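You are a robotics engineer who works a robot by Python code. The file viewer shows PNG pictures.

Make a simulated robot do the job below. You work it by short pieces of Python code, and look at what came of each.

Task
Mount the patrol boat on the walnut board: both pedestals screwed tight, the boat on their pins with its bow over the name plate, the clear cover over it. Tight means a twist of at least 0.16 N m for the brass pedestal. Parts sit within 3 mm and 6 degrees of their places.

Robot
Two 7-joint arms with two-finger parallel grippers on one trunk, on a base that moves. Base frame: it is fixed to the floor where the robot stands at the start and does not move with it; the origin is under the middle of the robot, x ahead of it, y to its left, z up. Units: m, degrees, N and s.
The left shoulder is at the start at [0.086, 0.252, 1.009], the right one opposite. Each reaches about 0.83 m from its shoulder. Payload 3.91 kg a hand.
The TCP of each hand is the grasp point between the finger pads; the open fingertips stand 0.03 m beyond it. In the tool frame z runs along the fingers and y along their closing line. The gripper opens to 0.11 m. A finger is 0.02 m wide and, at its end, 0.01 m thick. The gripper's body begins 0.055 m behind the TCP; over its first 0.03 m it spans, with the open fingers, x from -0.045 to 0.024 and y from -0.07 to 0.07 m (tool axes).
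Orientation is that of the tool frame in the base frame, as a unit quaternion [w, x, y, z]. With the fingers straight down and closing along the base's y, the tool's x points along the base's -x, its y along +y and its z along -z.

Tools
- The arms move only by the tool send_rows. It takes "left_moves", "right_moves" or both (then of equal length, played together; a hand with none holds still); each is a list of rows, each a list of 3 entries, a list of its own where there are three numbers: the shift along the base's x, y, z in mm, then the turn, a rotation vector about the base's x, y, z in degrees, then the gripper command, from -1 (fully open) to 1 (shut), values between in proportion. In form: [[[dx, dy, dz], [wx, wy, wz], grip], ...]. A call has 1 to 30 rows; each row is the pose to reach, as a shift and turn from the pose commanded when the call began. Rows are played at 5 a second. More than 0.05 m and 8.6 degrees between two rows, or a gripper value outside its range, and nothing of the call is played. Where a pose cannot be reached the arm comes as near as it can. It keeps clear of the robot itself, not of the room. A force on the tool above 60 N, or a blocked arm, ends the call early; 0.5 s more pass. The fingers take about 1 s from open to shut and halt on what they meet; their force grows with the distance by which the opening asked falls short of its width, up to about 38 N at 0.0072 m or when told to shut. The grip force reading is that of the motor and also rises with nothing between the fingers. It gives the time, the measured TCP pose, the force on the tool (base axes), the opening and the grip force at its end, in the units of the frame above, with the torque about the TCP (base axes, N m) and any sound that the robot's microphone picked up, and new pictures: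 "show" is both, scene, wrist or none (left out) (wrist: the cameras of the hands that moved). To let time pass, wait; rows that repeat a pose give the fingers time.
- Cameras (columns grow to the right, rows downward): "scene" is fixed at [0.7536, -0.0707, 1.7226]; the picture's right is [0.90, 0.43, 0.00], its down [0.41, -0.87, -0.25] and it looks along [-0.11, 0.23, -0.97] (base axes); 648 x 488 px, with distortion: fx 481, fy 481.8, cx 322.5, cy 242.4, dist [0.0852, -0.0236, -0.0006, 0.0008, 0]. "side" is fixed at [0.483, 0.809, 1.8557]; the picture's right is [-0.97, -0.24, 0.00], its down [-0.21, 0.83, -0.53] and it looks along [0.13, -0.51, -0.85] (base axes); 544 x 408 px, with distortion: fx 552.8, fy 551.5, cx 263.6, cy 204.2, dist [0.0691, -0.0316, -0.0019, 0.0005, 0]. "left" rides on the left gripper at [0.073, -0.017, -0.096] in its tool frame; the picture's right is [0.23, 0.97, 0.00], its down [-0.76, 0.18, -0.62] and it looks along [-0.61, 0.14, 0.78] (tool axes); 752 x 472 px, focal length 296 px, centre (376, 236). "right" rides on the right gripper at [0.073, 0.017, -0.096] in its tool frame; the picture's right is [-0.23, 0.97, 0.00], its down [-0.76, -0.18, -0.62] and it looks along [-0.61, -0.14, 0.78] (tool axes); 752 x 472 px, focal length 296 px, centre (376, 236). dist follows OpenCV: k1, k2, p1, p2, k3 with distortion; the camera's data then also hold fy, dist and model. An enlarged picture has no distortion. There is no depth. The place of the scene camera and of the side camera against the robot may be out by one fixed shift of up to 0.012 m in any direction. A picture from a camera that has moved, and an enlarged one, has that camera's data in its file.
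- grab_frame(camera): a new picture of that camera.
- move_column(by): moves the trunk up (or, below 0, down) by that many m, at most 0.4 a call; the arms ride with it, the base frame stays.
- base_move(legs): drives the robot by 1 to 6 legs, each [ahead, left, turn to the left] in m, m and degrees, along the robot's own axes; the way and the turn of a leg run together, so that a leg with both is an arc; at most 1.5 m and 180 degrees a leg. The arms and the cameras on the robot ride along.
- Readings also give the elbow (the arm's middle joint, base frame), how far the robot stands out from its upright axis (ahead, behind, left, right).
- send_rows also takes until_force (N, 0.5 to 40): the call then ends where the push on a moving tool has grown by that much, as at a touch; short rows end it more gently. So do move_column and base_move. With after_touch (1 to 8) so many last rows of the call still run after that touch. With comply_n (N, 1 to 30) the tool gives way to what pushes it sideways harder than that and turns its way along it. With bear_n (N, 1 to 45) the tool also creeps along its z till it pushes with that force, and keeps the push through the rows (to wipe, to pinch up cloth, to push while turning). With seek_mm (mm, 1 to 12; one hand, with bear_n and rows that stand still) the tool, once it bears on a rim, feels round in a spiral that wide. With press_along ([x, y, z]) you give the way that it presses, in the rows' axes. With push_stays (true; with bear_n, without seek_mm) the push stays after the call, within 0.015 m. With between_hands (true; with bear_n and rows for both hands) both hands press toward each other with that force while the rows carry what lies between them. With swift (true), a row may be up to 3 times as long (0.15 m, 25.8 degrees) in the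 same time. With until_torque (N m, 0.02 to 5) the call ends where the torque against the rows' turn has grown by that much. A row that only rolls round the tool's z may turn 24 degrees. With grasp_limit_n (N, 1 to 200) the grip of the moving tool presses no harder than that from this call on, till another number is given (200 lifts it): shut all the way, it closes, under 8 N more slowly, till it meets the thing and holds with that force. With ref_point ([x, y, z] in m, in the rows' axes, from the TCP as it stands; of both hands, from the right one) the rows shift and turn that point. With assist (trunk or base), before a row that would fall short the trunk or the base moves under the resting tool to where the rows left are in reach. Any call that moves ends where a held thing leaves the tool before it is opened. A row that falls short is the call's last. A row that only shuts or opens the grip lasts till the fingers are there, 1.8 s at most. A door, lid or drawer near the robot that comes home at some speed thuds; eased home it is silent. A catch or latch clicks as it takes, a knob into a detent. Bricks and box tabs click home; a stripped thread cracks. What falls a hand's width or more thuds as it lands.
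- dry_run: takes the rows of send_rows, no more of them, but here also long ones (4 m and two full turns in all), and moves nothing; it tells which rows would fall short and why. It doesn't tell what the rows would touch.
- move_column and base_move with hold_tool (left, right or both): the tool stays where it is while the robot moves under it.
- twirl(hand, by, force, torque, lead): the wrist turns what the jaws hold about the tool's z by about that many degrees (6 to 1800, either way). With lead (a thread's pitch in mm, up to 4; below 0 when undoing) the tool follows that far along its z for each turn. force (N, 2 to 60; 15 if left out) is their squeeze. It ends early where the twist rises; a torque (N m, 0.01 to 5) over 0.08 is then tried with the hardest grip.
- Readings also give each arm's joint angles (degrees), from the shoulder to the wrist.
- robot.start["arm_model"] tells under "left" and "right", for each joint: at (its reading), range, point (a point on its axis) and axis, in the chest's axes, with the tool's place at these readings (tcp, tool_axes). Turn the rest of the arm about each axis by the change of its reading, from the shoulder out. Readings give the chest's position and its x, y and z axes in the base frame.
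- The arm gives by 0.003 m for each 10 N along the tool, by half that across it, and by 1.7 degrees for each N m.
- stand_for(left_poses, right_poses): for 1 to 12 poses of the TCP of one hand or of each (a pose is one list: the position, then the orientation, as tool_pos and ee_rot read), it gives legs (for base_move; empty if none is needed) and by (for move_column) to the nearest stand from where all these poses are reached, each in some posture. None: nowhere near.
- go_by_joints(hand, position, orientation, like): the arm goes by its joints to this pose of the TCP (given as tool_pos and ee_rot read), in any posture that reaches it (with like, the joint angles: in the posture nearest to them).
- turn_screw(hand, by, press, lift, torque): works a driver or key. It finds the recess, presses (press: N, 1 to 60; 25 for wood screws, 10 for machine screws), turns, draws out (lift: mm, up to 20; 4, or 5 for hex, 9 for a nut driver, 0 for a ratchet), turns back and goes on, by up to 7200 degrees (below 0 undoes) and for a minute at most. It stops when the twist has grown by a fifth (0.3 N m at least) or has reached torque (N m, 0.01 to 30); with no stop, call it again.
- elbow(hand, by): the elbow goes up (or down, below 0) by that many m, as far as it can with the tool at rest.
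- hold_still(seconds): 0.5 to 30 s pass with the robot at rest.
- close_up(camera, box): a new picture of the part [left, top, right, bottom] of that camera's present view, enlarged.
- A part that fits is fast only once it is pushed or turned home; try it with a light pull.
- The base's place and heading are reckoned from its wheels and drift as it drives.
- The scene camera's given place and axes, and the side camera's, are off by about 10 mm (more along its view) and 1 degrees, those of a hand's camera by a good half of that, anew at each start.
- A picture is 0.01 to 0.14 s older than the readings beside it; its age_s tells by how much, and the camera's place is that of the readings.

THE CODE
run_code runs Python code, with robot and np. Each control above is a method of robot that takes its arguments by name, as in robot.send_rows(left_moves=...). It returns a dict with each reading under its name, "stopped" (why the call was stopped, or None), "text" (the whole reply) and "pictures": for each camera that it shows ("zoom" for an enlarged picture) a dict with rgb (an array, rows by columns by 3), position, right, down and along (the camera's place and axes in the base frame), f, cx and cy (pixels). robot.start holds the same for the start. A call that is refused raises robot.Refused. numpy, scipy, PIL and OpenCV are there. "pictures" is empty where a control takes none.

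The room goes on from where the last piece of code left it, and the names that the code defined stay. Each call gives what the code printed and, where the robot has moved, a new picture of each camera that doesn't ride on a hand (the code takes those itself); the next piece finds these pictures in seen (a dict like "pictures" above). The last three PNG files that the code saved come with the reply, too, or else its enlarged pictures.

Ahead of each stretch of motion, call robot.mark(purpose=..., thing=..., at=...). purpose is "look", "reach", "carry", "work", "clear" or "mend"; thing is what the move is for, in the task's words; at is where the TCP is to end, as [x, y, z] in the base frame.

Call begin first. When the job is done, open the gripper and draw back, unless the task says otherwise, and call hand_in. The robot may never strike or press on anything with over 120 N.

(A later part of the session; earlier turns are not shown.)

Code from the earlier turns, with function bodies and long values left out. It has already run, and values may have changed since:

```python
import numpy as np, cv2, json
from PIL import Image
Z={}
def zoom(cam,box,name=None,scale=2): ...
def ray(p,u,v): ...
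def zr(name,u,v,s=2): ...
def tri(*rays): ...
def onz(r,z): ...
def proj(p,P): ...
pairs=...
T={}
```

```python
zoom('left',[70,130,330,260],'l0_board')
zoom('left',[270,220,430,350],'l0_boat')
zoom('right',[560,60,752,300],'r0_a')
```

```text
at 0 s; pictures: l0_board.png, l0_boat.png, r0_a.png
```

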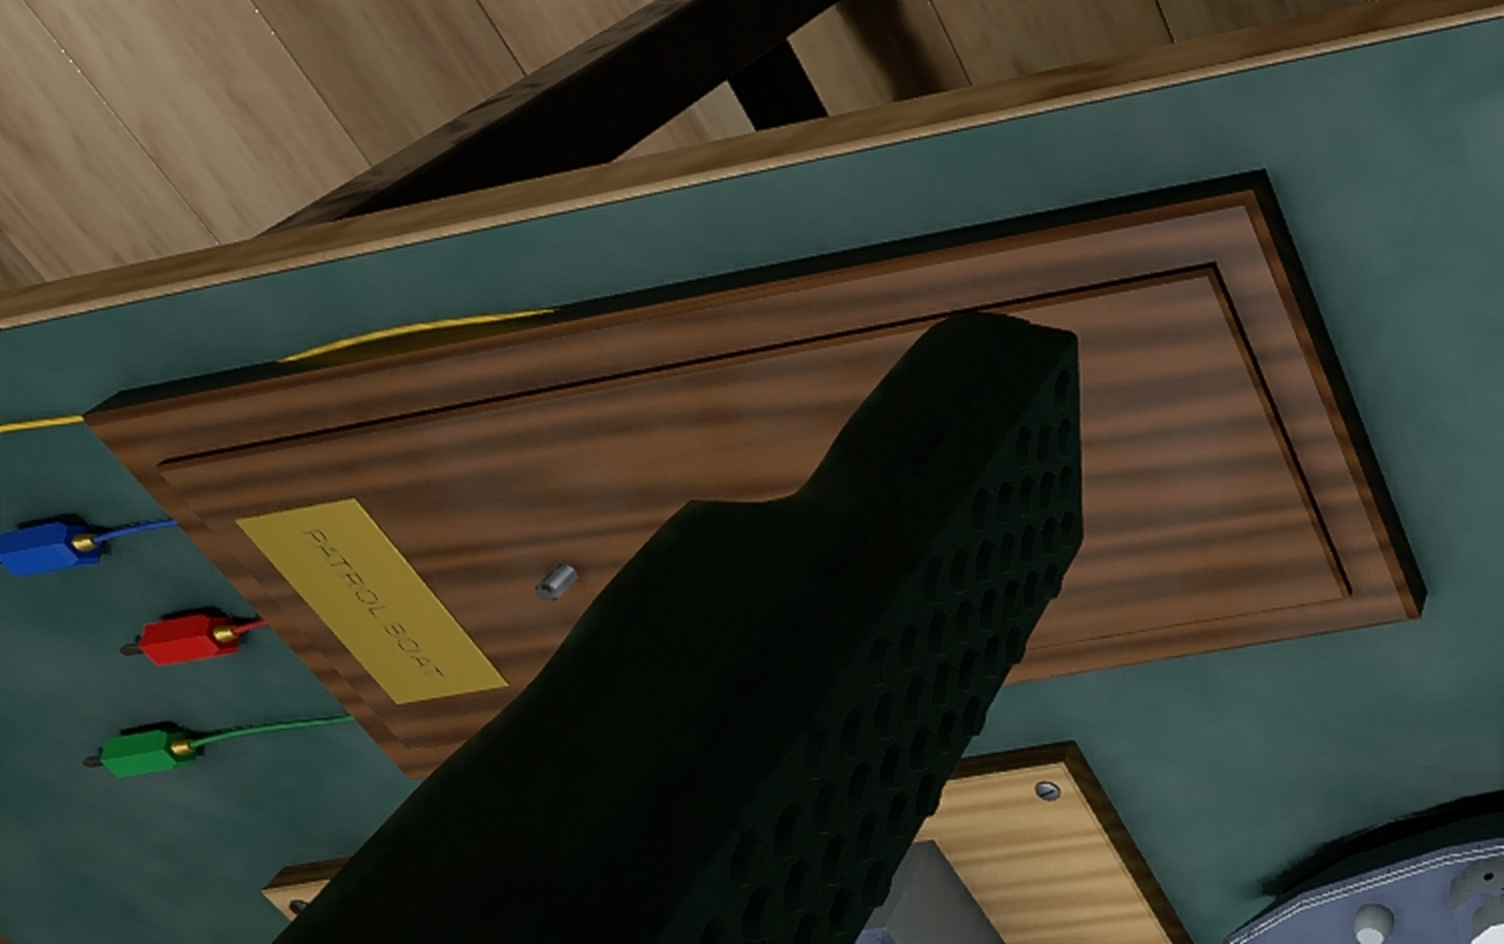

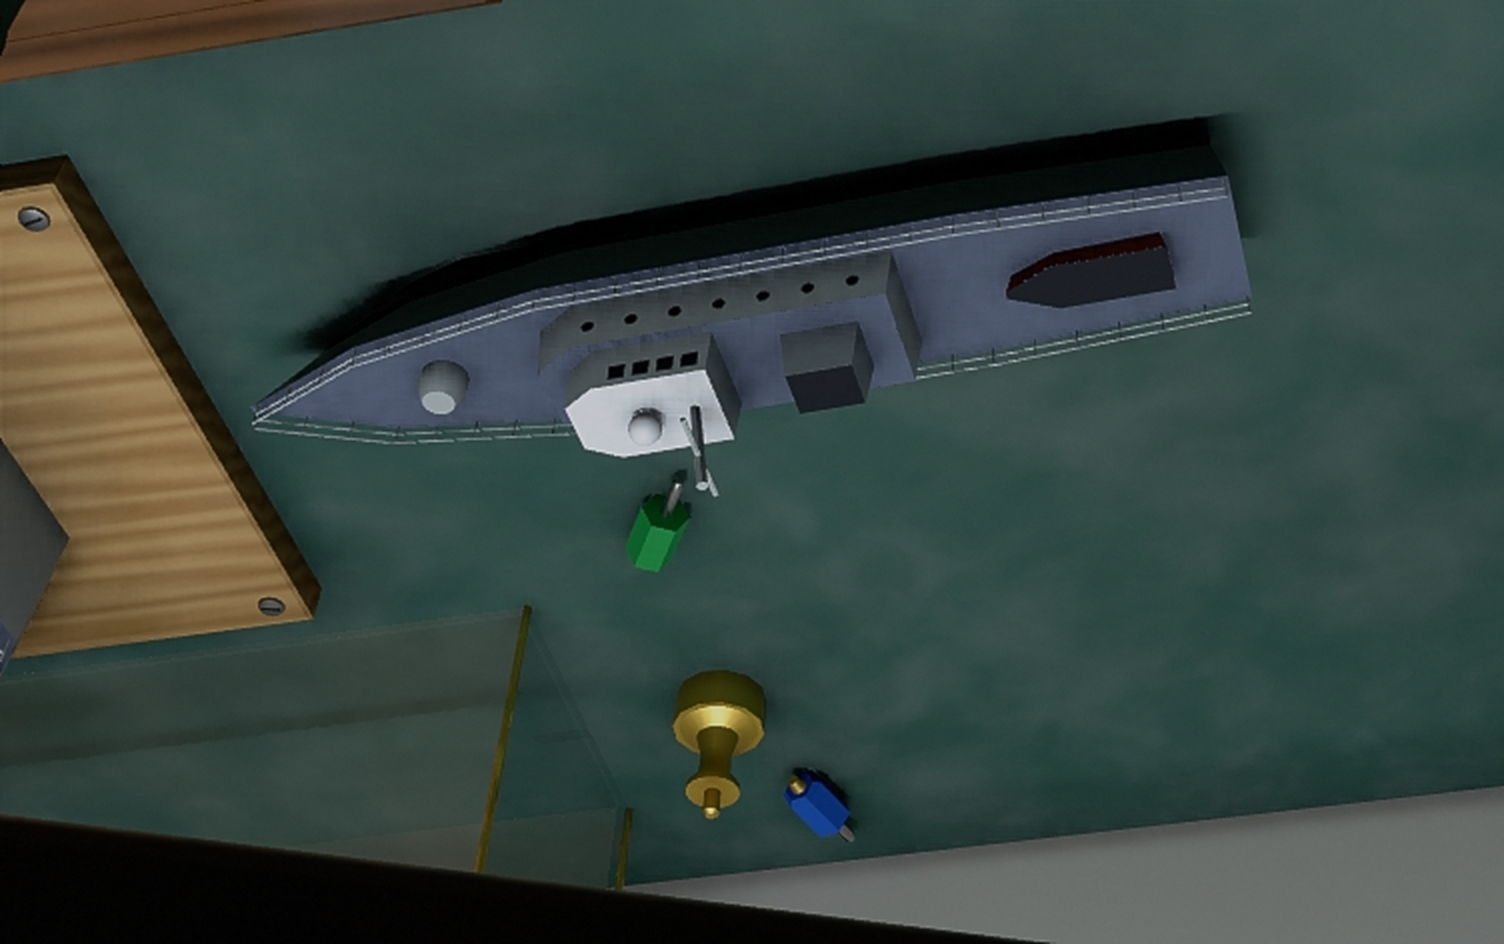

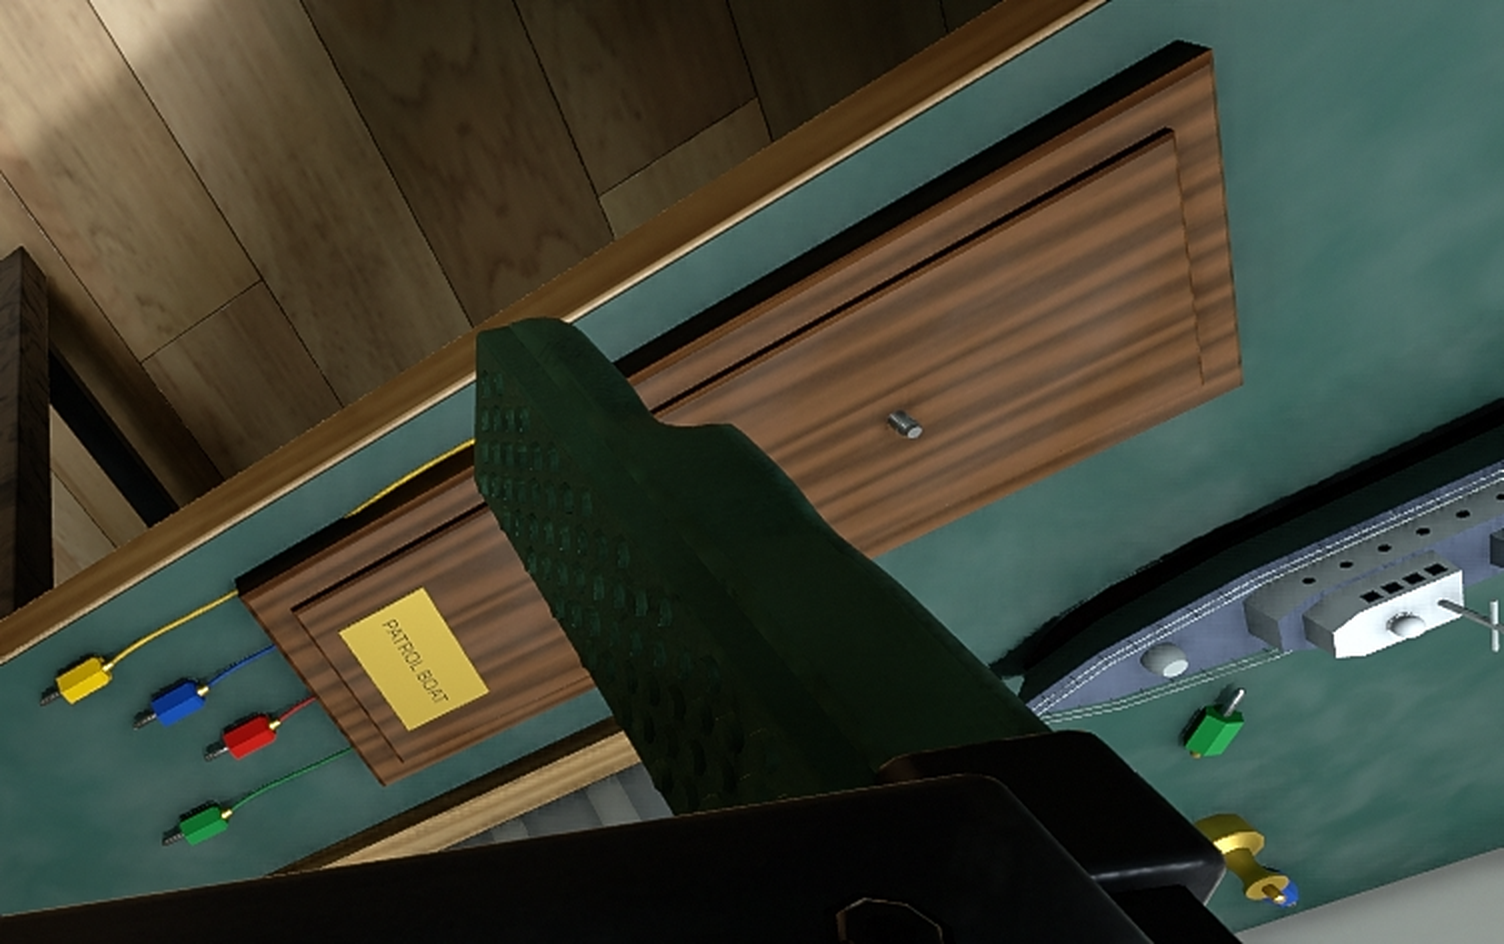

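```python
zoom('right',[320,170,520,290],'r0_b')
zoom('side',[120,40,230,230],'d_mast')
zoom('scene',[150,10,250,100],'s_lfing')
```

```text
at 0 s; pictures: r0_b.png, d_mast.png, s_lfing.png
```

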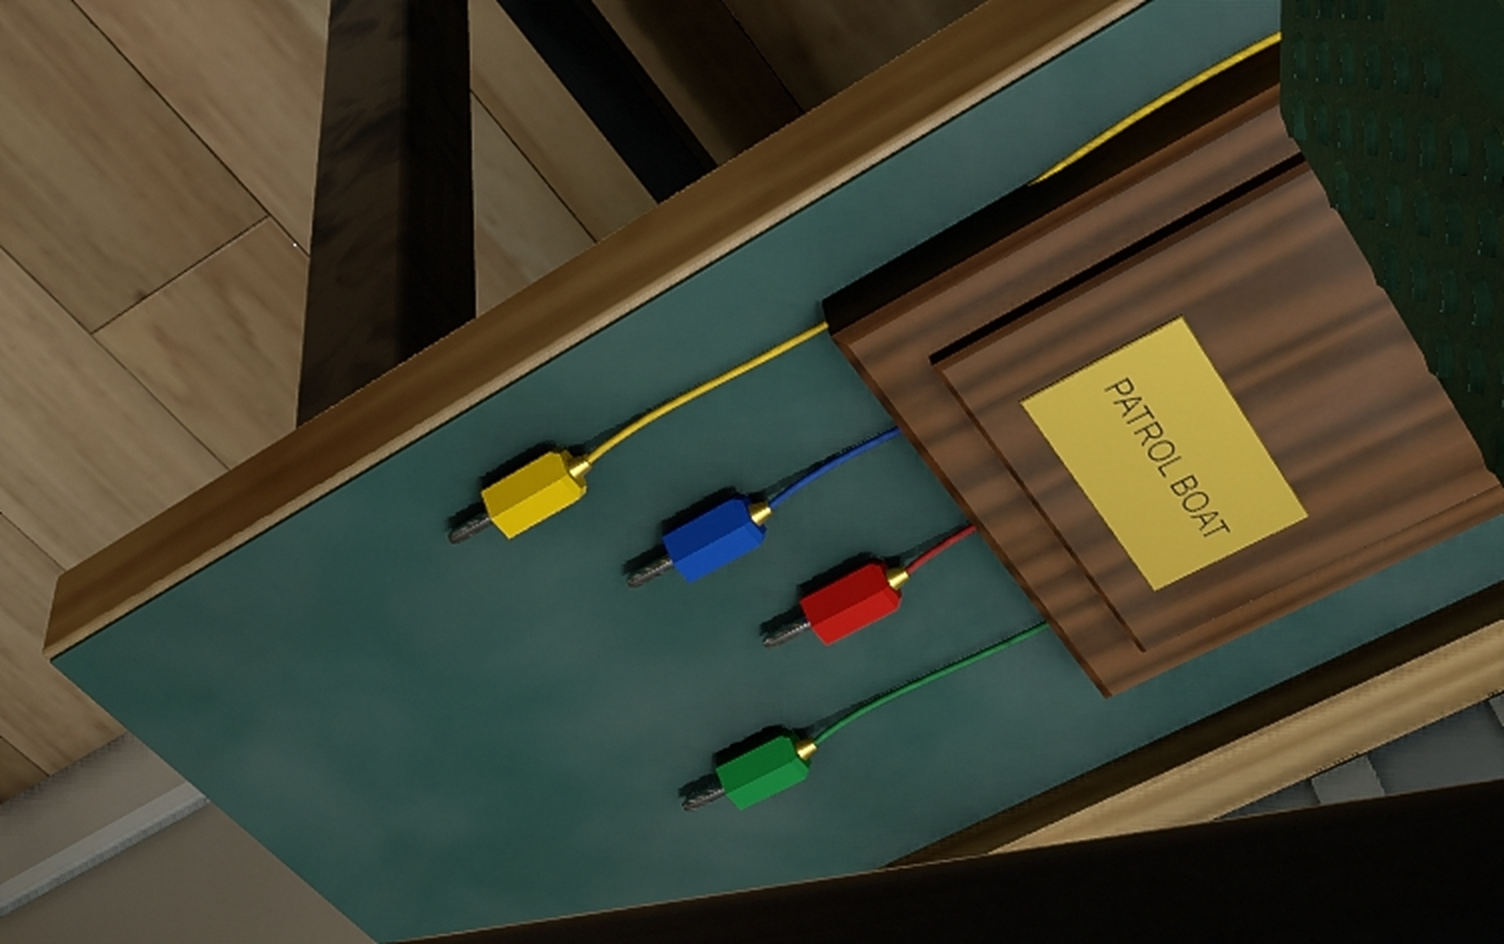

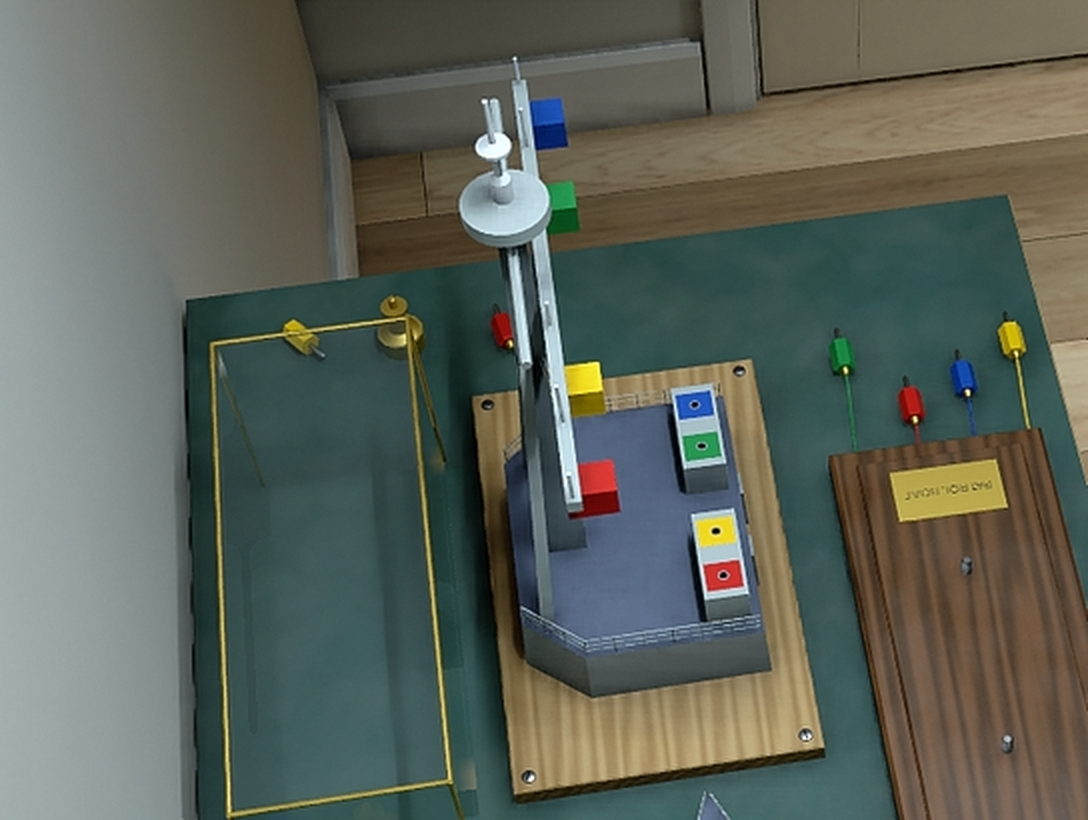

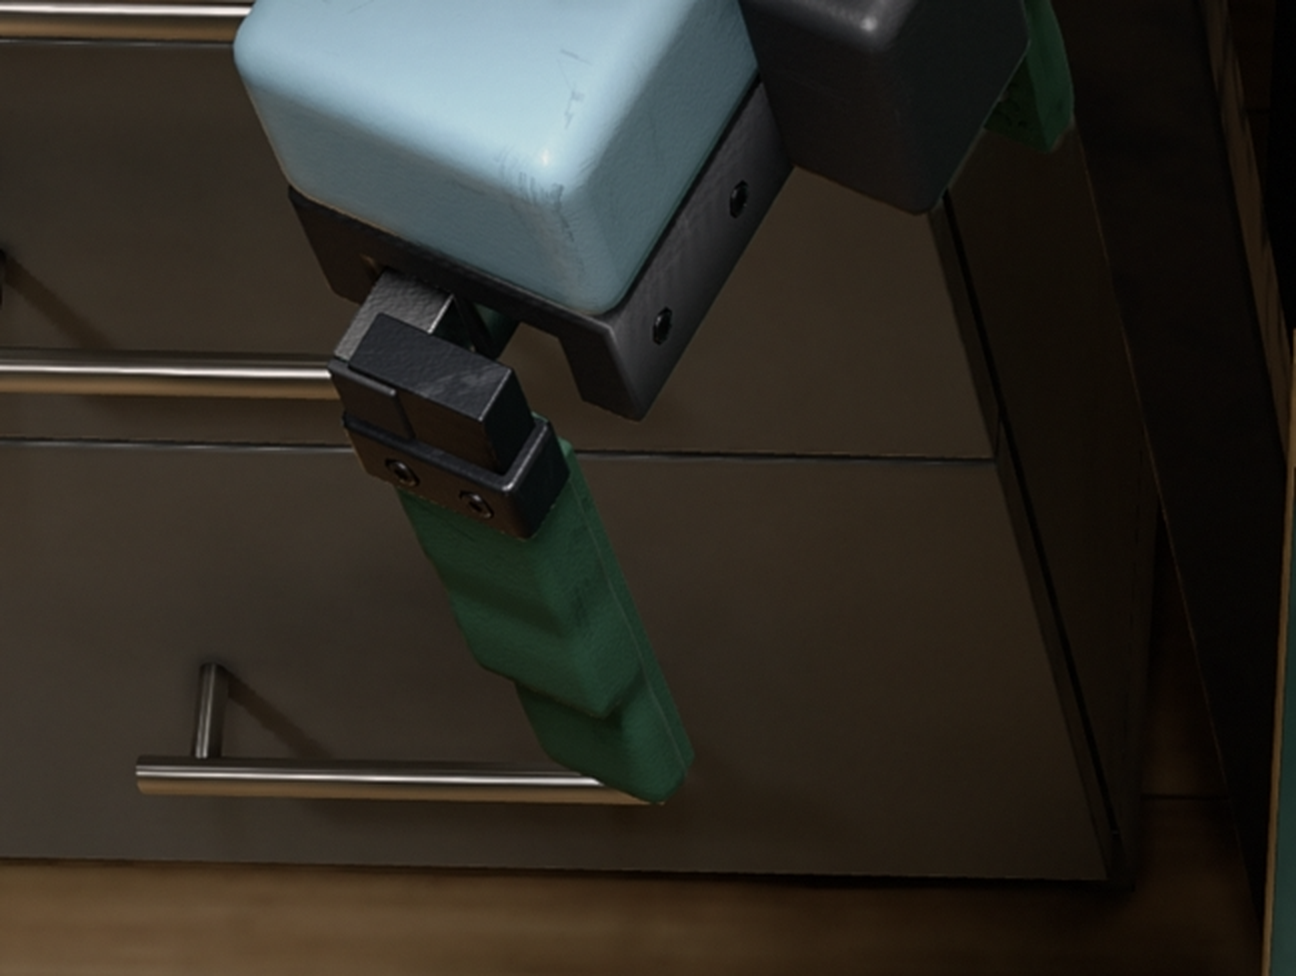

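```python
zoom('scene',[40,240,160,360],'s_rfing')
zoom('side',[360,20,440,100],'d_rfing')
zoom('side',[345,200,425,280],'d_lfing')
```

```text
at 0 s; pictures: s_rfing.png, d_rfing.png, d_lfing.png
```

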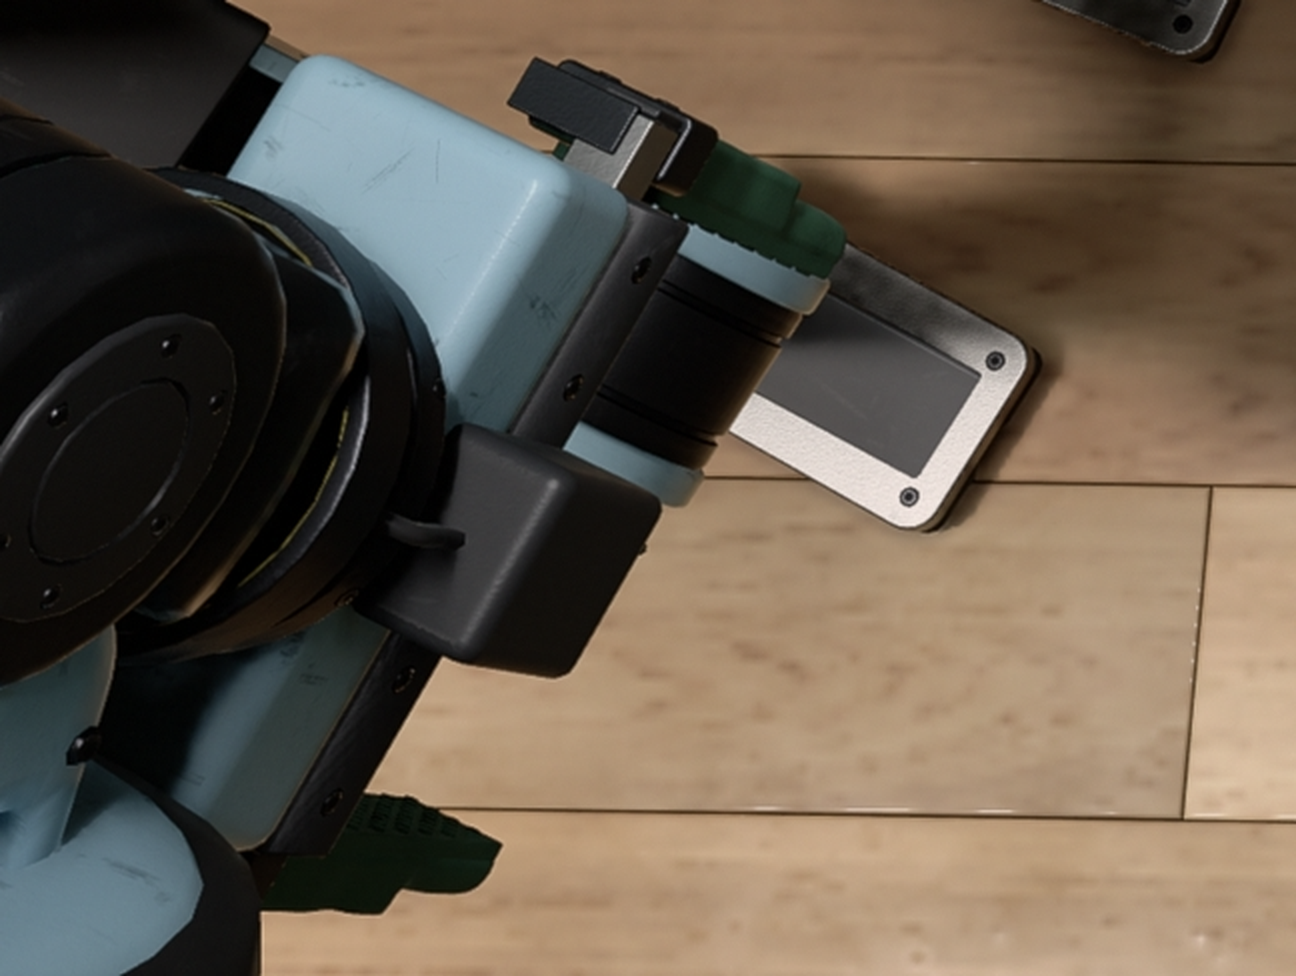

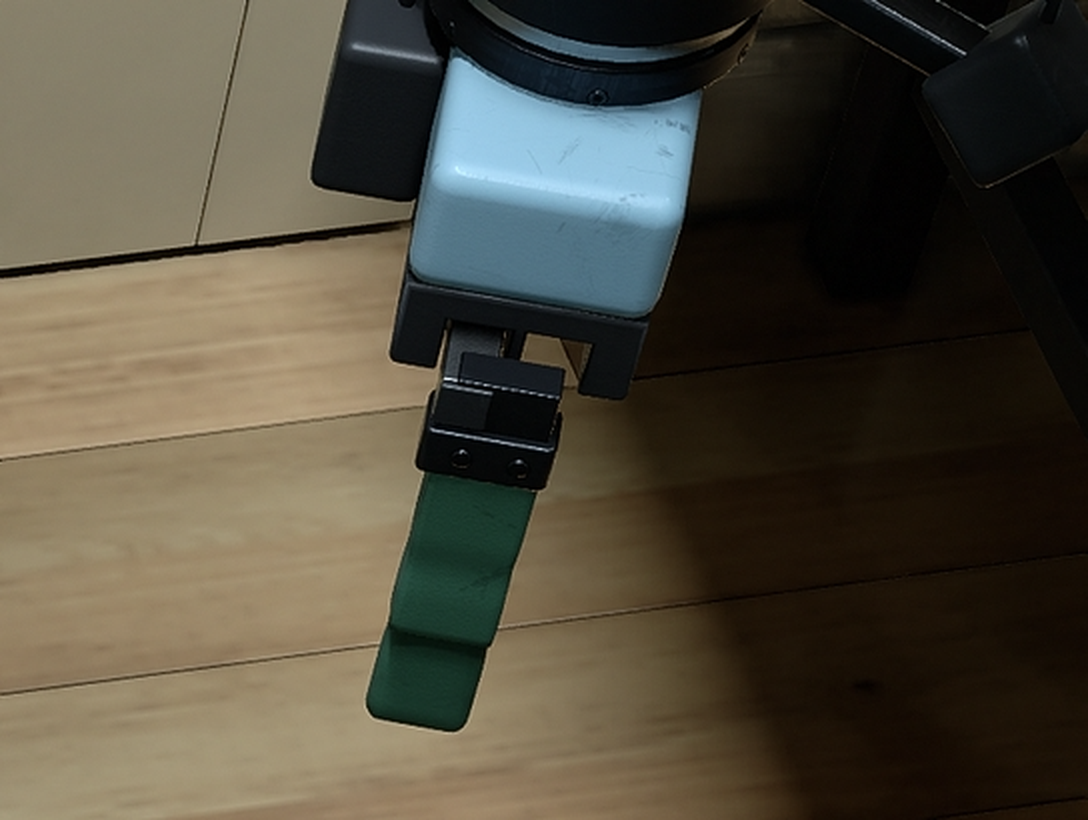

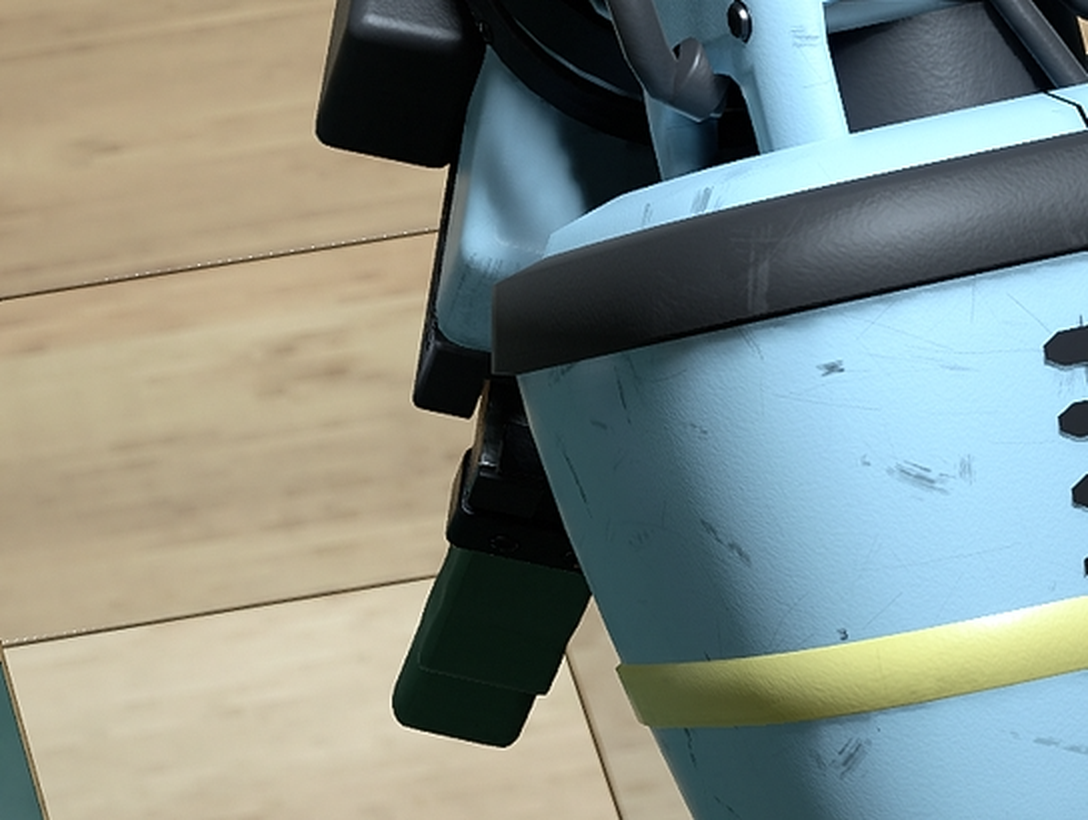

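```python
from scipy.spatial.transform import Rotation as Rot
def q2R(q): return Rot.from_quat([q[1],q[2],q[3],q[0]]).as_matrix()
def R2q(R):
    q=Rot.from_matrix(R).as_quat(); return [float(q[3]),float(q[0]),float(q[1]),float(q[2])]
S=robot.start
for c in ('left','right'):
    Rm=q2R(S[c+'_ee_rot']);t=np.array(S[c+'_tool_pos'])
    print(c,S[c+'_ee_rot'],t)
    for x in (0.01,-0.01):
        for y in (-0.055,0.055):
            print(x,y,proj(Z[c+'0'],t+Rm@[x,y,0.03])*2+0.5)
def bright(a,g=0.5): return (255*(a/255.)**g).astype(np.uint8)
ims=[]
for nm,c,b in (('lf1','left',[190,150,315,229]),('lf2','left',[430,195,555,274]),('rf1','right',[200,170,325,249]),('rf2','right',[435,120,560,199])):
    p=robot.close_up(camera=c,box=b)['pictures']['zoom']; Z[nm]=p; ims.append(bright(p['rgb']))
Image.fromarray(np.vstack([np.hstack(ims[:2]),np.hstack(ims[2:])])).save('f.png')
r=robot.grab_frame(camera='left'); print(r['text']); print(r.keys())
```

```text
left [0.0, 0.001, 1.0, 0.0] [0.3833 0.3113 1.0411]
0.01 -0.055 [519.3912 306.8458]
0.01 0.055 [973.9381 403.2932]
-0.01 -0.055 [520.2172 383.4671]
-0.01 0.055 [940.1353 464.9949]
right [0.0, -0.001, 1.0, -0.001] [ 0.4123 -0.1273  1.0145]
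0.01 -0.055 [521.9657 396.295 ]
0.01 0.055 [974.683  299.1141]
-0.01 -0.055 [556.3655 458.4919]
-0.01 0.055 [974.6357 376.1354]
taken
dict_keys(['stopped', 'text', 'taken', 'pictures'])
at 0 s; pictures: f.png
```

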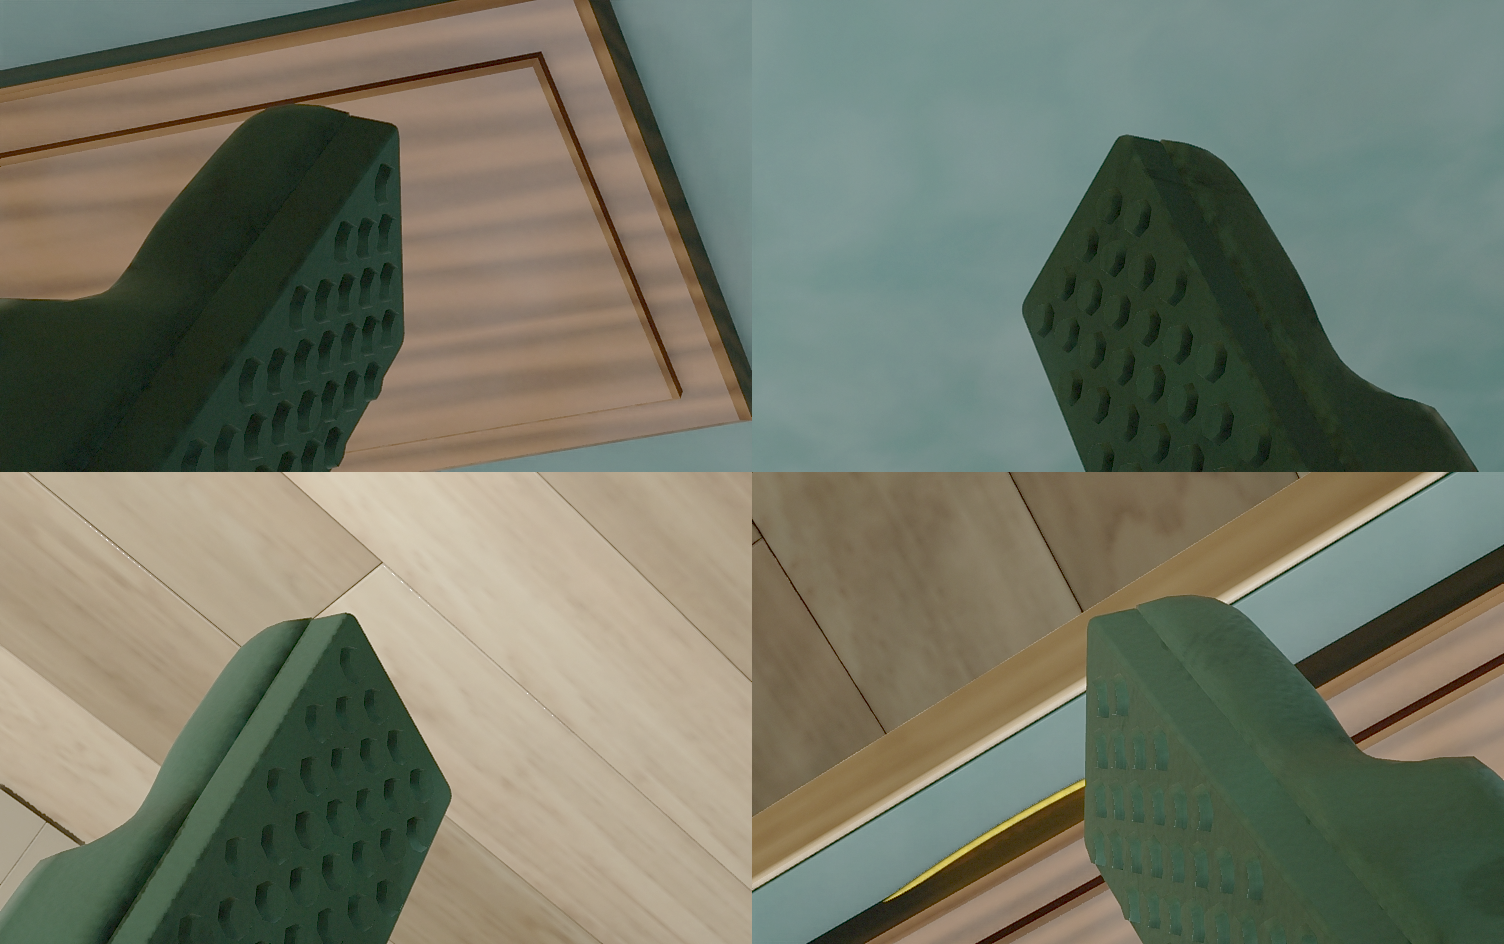

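```python
from scipy.optimize import least_squares
# picture meta: camera, stand, robot state
META={}
def camof(n):
    if n.startswith('s_'): return 'scene'
    if n.startswith('d_'): return 'side'
    return 'left' if n[0]=='l' else 'right'
def st_of(r): return {k:r[k] for k in r if k not in('pictures','text','arm_model')}
ST=st_of(robot.start); STAND=0
for n in Z: META[n]=dict(cam=camof(n),stand=0,st=ST)
def zoom(cam,box,name,scale=2,g=1.0,save=True):
    p=(robot.close_up(camera=cam,box=[int(round(b)) for b in box])['pictures']['zoom'] if box is not None else robot.grab_frame(camera=cam)['pictures'][cam])
    Z[name]=p; META[name]=dict(cam=cam,stand=STAND,st=ST)
    if save:
        im=Image.fromarray(bright(p['rgb'],g) if g!=1 else p['rgb'])
        if scale!=1: im=im.resize((im.width*scale,im.height*scale),Image.LANCZOS)
        im.save(name+'.png')
    return p
PAR={}  # name -> [value, prior, sigma]
def par(n,v,s):
    v=np.atleast_1d(np.array(v,float)); PAR[n]=[v.copy(),v.copy(),np.ones_like(v)*np.array(s,float)]
d2r=np.pi/180
for c in('scene','side'): par('cam_'+c,np.zeros(6),[.012,.012,.018,d2r,d2r,d2r])
for c in('left','right'): par('cam_'+c,np.zeros(6),[.005,.005,.007,.5*d2r,.5*d2r,.5*d2r])
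par('stand0',np.zeros(3),1e-6)
par('fing',[0.01,0.0,0.03],[.0005,.0004,.0007])
par('scr',[0.022,0.042,0.021,-0.063],[.003,.01,.01,.01])
par('car',[0.005,0.015,-0.05],[.003,.003,.01])
OBS=[]; CON=[]
def V(): return {k:v[0] for k,v in PAR.items()}
def standT(P,k,st):
    # reported base frame -> true world
    e=P['stand%d'%k]; c=np.array([*st['robot x, y, heading'][:2],0])
    cs,sn=np.cos(e[2]),np.sin(e[2]); Rz=np.array([[cs,-sn,0],[sn,cs,0],[0,0,1]])
    return Rz, c-Rz@c+np.array([e[0],e[1],0])
def campose(P,n):
    p=Z[n];m=META[n];e=P['cam_'+m['cam']]
    R0=np.array([p['right'],p['down'],p['along']]).T
    R=R0@cv2.Rodrigues(e[3:].copy())[0]; t=np.array(p['position'])+R0@e[:3]
    if m['cam'] in('left','right'):
        A,b=standT(P,m['stand'],m['st']); R=A@R;t=A@t+b
    return R,t
def toolpt(P,n,hand,x):
    m=META[n];st=m['st'];A,b=standT(P,m['stand'],st)
    if '_R'+hand not in st: st['_R'+hand]=q2R(st[hand+'_ee_rot'])
    return A@(np.array(st[hand+'_tool_pos'])+st['_R'+hand]@np.array(x))+b
def norm_xy(n,u,v,s):
    p=Z[n];u=(u+.5)/s-.5;v=(v+.5)/s-.5
    if p.get('dist') is not None:
        K=np.array([[p['f'],0,p['cx']],[0,p['fy'],p['cy']],[0,0,1]])
        return cv2.undistortPoints(np.array([[[u,v]]],float),K,np.array(p['dist']))[0,0]
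    return np.array([(u-p['cx'])/p['f'],(v-p['cy'])/p['f']])
def cray(n,u,v,s=2):
    R,t=campose(V(),n);x,y=norm_xy(n,u,v,s);d=R@[x,y,1];return t,d/np.linalg.norm(d)
def cproj(n,X,s=2):
    R,t=campose(V(),n);p=dict(Z[n]);p.update(position=t,right=R[:,0],down=R[:,1],along=R[:,2])
    return (proj(p,X)+.5)*s-.5
def ob(n,u,v,pt,sig=2,s=2,mm=0.15,lab=None):
    OBS.append(dict(n=n,xy=norm_xy(n,u,v,s),pt=pt,sig=sig/s/Z[n]['f'],mm=mm*1e-3,uv=(u,v,s),lab=lab or (pt if isinstance(pt,str) else 'f')))
def solve(show=2.5):
    for o in OBS:
        if isinstance(o['pt'],str) and o['pt'] not in PAR:
            rs=[cray(a['n'],*a['uv']) for a in OBS if a['pt']==o['pt']]
            par(o['pt'],tri(*rs)[0] if len(rs)>1 else onz(rs[0],0.75),1.0)
    keys=list(PAR);sz=np.cumsum([0]+[len(PAR[k][0]) for k in keys])
    x0=np.concatenate([PAR[k][0] for k in keys]);pr=np.concatenate([PAR[k][1] for k in keys]);sg=np.concatenate([PAR[k][2] for k in keys])
    def f(x):
        P={k:x[sz[i]:sz[i+1]] for i,k in enumerate(keys)};C={};out=[]
        for o in OBS:
            if o['n'] not in C: C[o['n']]=campose(P,o['n'])
            R,t=C[o['n']];X=P[o['pt']] if isinstance(o['pt'],str) else o['pt'](P,o['n'])
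            q=(X-t)@R; out.append((q[:2]/q[2]-o['xy'])/np.hypot(o['sig'],o['mm']/q[2]))
        for c in CON: out.append(np.atleast_1d(c(P)))
        out.append((x-pr)/sg); return np.concatenate(out)
    r=least_squares(f,x0,method='lm',x_scale=0.01,max_nfev=8*len(x0))
    cov=np.linalg.inv(r.jac.T@r.jac);sd=np.sqrt(np.diag(cov))
    global SD; SD={}
    for i,k in enumerate(keys): PAR[k][0]=r.x[sz[i]:sz[i+1]].copy(); SD[k]=sd[sz[i]:sz[i+1]]
    res=r.fun[:2*len(OBS)].reshape(-1,2)
    print('rms',np.sqrt((res**2).mean()),'cost',r.cost)
    for o,e in zip(OBS,res):
        if np.abs(e).max()>show: print('  big',o['n'],o['lab'],o['uv'],e)
for k,(a,b) in pairs.items():
    if k[0] in 'bi' and k[1].isdigit(): continue
    if k in('bow','stern1','stern2'): continue
    ob(*a,k);ob(*b,k)
for n,u,v,k in [('l0_board',356,499,'pl1'),('l0_board',508,686,'pl2'),('l0_board',396,704,'pl3'),('l0_board',235,520,'pl4'),('l0_board',546,590,'studB'),
 ('l0_board',1047,791,'sc1'),('l0_boat',33,219,'sc1'),('s_board',909,407,'sc1'),('d_board',276,488,'sc1'),('s_cover',128,281,'sc1'),
 ('l0_boat',271,606,'sc2'),('d_boat',186,13,'sc2'),('s_cover',124,868,'sc3'),('d_cover',907,165,'sc3'),
 ('l0_boat',702,486,'mast'),('l0_boat',645,428,'dome'),('l0_boat',438,401,'gun'),('l0_boat',711,814,'ped1tip'),('l0_boat',712,792,'ped1disc'),('l0_boat',528,607,'c1b'),('l0_boat',629,809,'c2b'),
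 ('r0_a',914,432,'studA'),('r0_a',1176,666,'gun'),('r0_a',1409,626,'dome'),
 ('r0_b',1183,317,'pl1'),('r0_b',1308,516,'pl2'),('r0_b',1155,591,'pl3'),('r0_b',1020,402,'pl4'),
 ('s_cover',609,816,'c4'),('d_cover',558,110,'c4'),('s_cover',883,819,'c3'),('d_cover',353,137,'c3'),('s_cover',533,808,'c4b'),('d_cover',597,262,'c4b'),('s_cover',575,75,'c1'),('s_cover',825,80,'c2'),
 ('s_board',1011,573,'k_r'),('d_board',161,264,'k_r'),('s_board',1011,931,'k_b'),('d_board',121,26,'k_b'),
 ('s_cover',480,929,'yardR'),('d_mast',516,59,'yardR'),('s_cover',455,114,'yardL'),('d_mast',569,477,'yardL'),('s_cover',529,490,'mdisc'),('d_mast',504,203,'mdisc'),('s_cover',581,464,'mtop'),('d_mast',485,100,'mtop')]:
    ob(n,u,v,k)
def F(hand,sx,sy): return lambda P,n: toolpt(P,n,hand,[sx*P['fing'][0],sy*(META[n]['st'][hand+'_opening']/2+P['fing'][1]),P['fing'][2]])
def SC(hand,sx,sy,i): return lambda P,n: toolpt(P,n,hand,[sx*P['scr'][0],sy*P['scr'][i],P['scr'][3]])
def CA(hand,sx,sy): return lambda P,n: toolpt(P,n,hand,[sx*P['car'][0],sy*(META[n]['st'][hand+'_opening']/2+P['car'][1]),P['car'][2]])
for n,u,v,h,sx,sy in [('lf1',398,124,'left',1,-1),('lf1',405,341,'left',-1,-1),('lf2',1121-752,134,'left',1,1),('lf2',1021-752,307,'left',-1,1),
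   ('rf1',351,612-472,'right',1,-1),('rf1',453,796-472,'right',-1,-1),('rf2',1088-752,618-472,'right',1,1),('rf2',1085-752,846-472,'right',-1,1)]:
    ob(n,u,v,F(h,sx,sy),sig=2,s=1,mm=0.15,lab='fing')
for n,h,sx,pts,mm in [('left0','left',1,[(272,732),(531,760),(1053,812),(1233,831)],.15),('right0','right',1,[(267,717),(440,693),(942,628),(1193,596)],.15),
    ('s_rfing','right',-1,[(331,802),(404,678),(572,386),(640,268)],.7),('s_lfing','left',-1,[(661,325),(738,198)],.7)]:
    for (u,v),(sy,i) in zip(pts,[(-1,1),(-1,2),(1,2),(1,1)]): ob(n,u,v,SC(h,sx,sy,i),mm=mm,lab='scr')
for n,u,v,h,sx,sy in [('s_lfing',402,472,'left',1,-1),('s_lfing',477,504,'left',-1,-1),('d_rfing',461,458,'right',-1,1),('d_rfing',518,468,'right',1,1),('d_lfing',504,545,'left',-1,1)]:
    ob(n,u,v,CA(h,sx,sy),mm=.7,lab='car')
def samez(names,s=0.0002): CON.append(lambda P:(np.array([P[k][2] for k in names[1:]])-P[names[0]][2])/s)
def vert(a,b,s=0.0002): CON.append(lambda P:(P[a][:2]-P[b][:2])/s)
samez(['c1','c2','c3','c4']);samez(['c1b','c2b','c4b']);samez(['ped1tip','ped2tip']);samez(['ped1disc','ped2disc']);samez(['sc1','sc2','sc3']);samez(['k_r','k_b'])
vert('c1','c1b');vert('c2','c2b');vert('c4','c4b')
import time;t0=time.time();solve();print(time.time()-t0)
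for k in PAR: print(k,PAR[k][0],SD[k])
```

```text
rms 0.3442872902395997 cost 20.166476364709027
0.8607594966888428
cam_scene [-0.0107 -0.008   0.018  -0.017   0.0129  0.0078] [0.0015 0.0015 0.0012 0.0017 0.002  0.0012]
cam_side [ 0.0019 -0.0008  0.0027  0.006   0.0138  0.0017] [0.0021 0.0019 0.002  0.0015 0.002  0.0016]
cam_left [-0.     -0.0075  0.0028  0.0032 -0.0039  0.0061] [0.0002 0.0006 0.0008 0.0024 0.0012 0.0011]
cam_right [ 0.0009  0.0008  0.0015 -0.01   -0.0048 -0.0033] [0.0002 0.0006 0.0008 0.0026 0.0014 0.0012]
stand0 [ 0. -0.  0.] [0. 0. 0.]
fing [0.0097 0.0007 0.0299] [0.0001 0.0003 0.0007]
scr [ 0.0232  0.0459  0.0252 -0.0641] [0.0004 0.0003 0.0002 0.0008]
car [ 0.0054  0.0166 -0.0488] [0.0004 0.0008 0.0013]
studA [0.584  0.1409 0.7499] [0.0009 0.0006 0.0014]
studB [0.6319 0.0306 0.7491] [0.0009 0.0006 0.0015]
pl1 [ 0.619  -0.0186  0.7401] [0.0009 0.0005 0.0013]
pl2 [0.6773 0.0067 0.7402] [0.0009 0.0005 0.0014]
pl3 [ 0.6913 -0.0261  0.7406] [0.001  0.0005 0.0014]
pl4 [ 0.6331 -0.0515  0.7401] [0.0009 0.0005 0.0013]
ped1tip [0.8641 0.3503 0.7598] [0.0011 0.0007 0.0016]
ped1disc [0.8641 0.3502 0.7522] [0.0011 0.0007 0.0016]
ped2tip [ 1.0101 -0.0677  0.7598] [0.0012 0.0007 0.0016]
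ped2disc [ 1.0101 -0.0675  0.7522] [0.0013 0.0007 0.0016]
mast [0.678  0.3227 0.7985] [0.0009 0.0006 0.0013]
dome [0.6848 0.3082 0.7775] [0.0009 0.0006 0.0013]
gun [0.7091 0.2577 0.7562] [0.0009 0.0006 0.0014]
c1 [0.8332 0.2868 0.8455] [0.0009 0.0006 0.0014]
c2 [0.9301 0.33   0.8455] [0.0011 0.0007 0.0014]
c1b [0.8332 0.2867 0.7172] [0.001  0.0006 0.0017]
c2b [0.9301 0.33   0.7172] [0.0011 0.0007 0.0017]
sc1 [0.6941 0.1529 0.7306] [0.0009 0.0005 0.0015]
sc2 [0.8331 0.2145 0.7306] [0.0013 0.0007 0.0015]
sc3 [ 0.7998 -0.0868  0.7306] [0.0012 0.0009 0.0015]
c4 [0.9553 0.0125 0.8454] [0.0012 0.0008 0.0014]
c3 [1.0523 0.0556 0.8455] [0.0013 0.001  0.0014]
c4b [0.9553 0.0125 0.7171] [0.0012 0.0008 0.0017]
k_r [0.7524 0.101  0.791 ] [0.001  0.0007 0.0016]
k_b [ 0.8007 -0.009   0.791 ] [0.001  0.0008 0.0016]
yardR [ 0.8937 -0.0505  0.9907] [0.001  0.0009 0.002 ]
yardL [0.7847 0.1975 0.9894] [0.0009 0.0008 0.0017]
mdisc [0.8504 0.0783 1.0276] [0.0009 0.0008 0.0018]
mtop [0.8505 0.078  1.092 ] [0.0008 0.0008 0.0017]
at 0 s; pictures: none, as the robot has not moved
```

```python
TH=24*d2r
U=np.array([np.cos(TH),np.sin(TH),0]);Vv=np.array([-np.sin(TH),np.cos(TH),0]);EZ=np.array([0,0,1.])
RT=np.array([U,Vv,EZ]).T
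def uv(X): return np.array(X)@RT
def xy(a): return RT@np.array(a,float)
P=V()
for k in P:
    if len(P[k])==3 and k not in('fing','car','stand0'): print(k,uv(P[k]))
for k in ['b1','b2','b3','b4','i1','i2','i3','i4','bow','stern1','stern2']:
    a,b=pairs[k];X,e=tri(cray(*a),cray(*b));print(k,uv(X),np.round(e,4))
Z['s_0']=robot.start['pictures']['scene'];Z['d_0']=robot.start['pictures']['side']
META['s_0']=dict(cam='scene',stand=0,st=ST);META['d_0']=dict(cam='side',stand=0,st=ST)
for px in [(239,455),(518,461),(262,0),(485,0)]: print('table',uv(onz(cray('s_0',*px,1),0.7172)))
print('foot',onz(cray('s_0',181,226,1),0.02),onz(cray('s_0',149,283,1),0.02),'ankle',onz(cray('s_0',143,200,1),0.08))
for z in (0.3,0.4,0.5):print('knee',onz(cray('s_0',42,150,1),z))
print('redbox',uv(tri(cray('s_cover',386,148),cray('d_mast',612,460))[0]))
print('yard2',uv(tri(cray('s_cover',507,240),cray('d_mast',526,364))[0]))
Rr=q2R(ST['right_ee_rot']);tr=np.array(ST['right_tool_pos'])
X,e=tri(cray('s_rfing',660,505),cray('d_rfing',313,183));print('box corner',(X-tr)@Rr,e)
o,d=cray('d_rfing',985,187);o=(o-tr)@Rr;d=d@Rr
for y in(0.0,0.017,0.035):print('cam low',o+d*(y-o[1])/d[1])
zoom('scene',[0,0,260,260],'s_robot');zoom('side',[330,0,544,408],'d_robot')
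zoom('left',[290,285,415,364],'l0_ped',g=0.7)
```

```text
studA [ 0.5908 -0.1088  0.7499]
studB [ 0.5897 -0.229   0.7491]
pl1 [ 0.558  -0.2688  0.7401]
pl2 [ 0.6215 -0.2693  0.7402]
pl3 [ 0.6209 -0.305   0.7406]
pl4 [ 0.5574 -0.3046  0.7401]
ped1tip [ 0.9318 -0.0314  0.7598]
ped1disc [ 0.9318 -0.0315  0.7522]
ped2tip [ 0.8953 -0.4727  0.7598]
ped2disc [ 0.8953 -0.4726  0.7522]
mast [0.7506 0.019  0.7985]
dome [0.751  0.0031 0.7775]
gun [ 0.7527 -0.053   0.7562]
c1 [ 0.8778 -0.0768  0.8455]
c2 [ 0.9839 -0.0768  0.8455]
c1b [ 0.8778 -0.0769  0.7172]
c2b [ 0.9839 -0.0769  0.7172]
sc1 [ 0.6963 -0.1427  0.7306]
sc2 [ 0.8483 -0.1429  0.7306]
sc3 [ 0.6954 -0.4046  0.7306]
c4 [ 0.8778 -0.3772  0.8454]
c3 [ 0.984  -0.3772  0.8455]
c4b [ 0.8778 -0.3772  0.7171]
k_r [ 0.7284 -0.2138  0.791 ]
k_b [ 0.7278 -0.3339  0.791 ]
yardR [ 0.7959 -0.4097  0.9907]
yardL [ 0.7972 -0.1387  0.9894]
mdisc [ 0.8088 -0.2743  1.0276]
mtop [ 0.8087 -0.2746  1.092 ]
b1 [ 0.5281 -0.0071  0.7313] [0.0002 0.0002]
b2 [ 0.6557 -0.0083  0.7323] [0.0003 0.0003]
b3 [ 0.6531 -0.3307  0.7309] [0.0003 0.0003]
b4 [ 0.5252 -0.3289  0.7315] [0.0003 0.0003]
i1 [ 0.5428 -0.0223  0.7394] [0.0001 0.0001]
i2 [ 0.6408 -0.0229  0.7399] [0.0001 0.0001]
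i3 [ 0.6383 -0.3149  0.7387] [0. 0.]
i4 [ 0.5397 -0.3141  0.7388] [0.0005 0.0005]
bow [ 0.7545 -0.1052  0.7497] [0.0001 0.0001]
stern1 [0.727  0.1474 0.7489] [0.0004 0.0004]
stern2 [0.7658 0.1487 0.7477] [0.0002 0.0002]
table [ 0.5041 -0.5309  0.7172]
table [ 1.0266 -0.5319  0.7172]
table [0.506  0.4669 0.7172]
table [1.0303 0.4735 0.7172]
foot [0.0944 0.1577 0.02  ] [ 0.0942 -0.0699  0.02  ] ankle [-0.0464  0.1775  0.08  ]
knee [-0.2899  0.1565  0.3   ]
knee [-0.2168  0.1408  0.4   ]
knee [-0.1437  0.1251  0.5   ]
redbox [ 0.7754 -0.1497  0.983 ]
yard2 [ 0.8087 -0.189   1.0115]
box corner [-0.0439  0.0146 -0.0605] [3.914359962534627e-05, 3.91435996254726e-05]
cam low [ 0.0834  0.     -0.0744]
cam low [ 0.0806  0.017  -0.0884]
cam low [ 0.0776  0.035  -0.1032]
at 0 s; pictures: s_robot.png, d_robot.png, l0_ped.png
```

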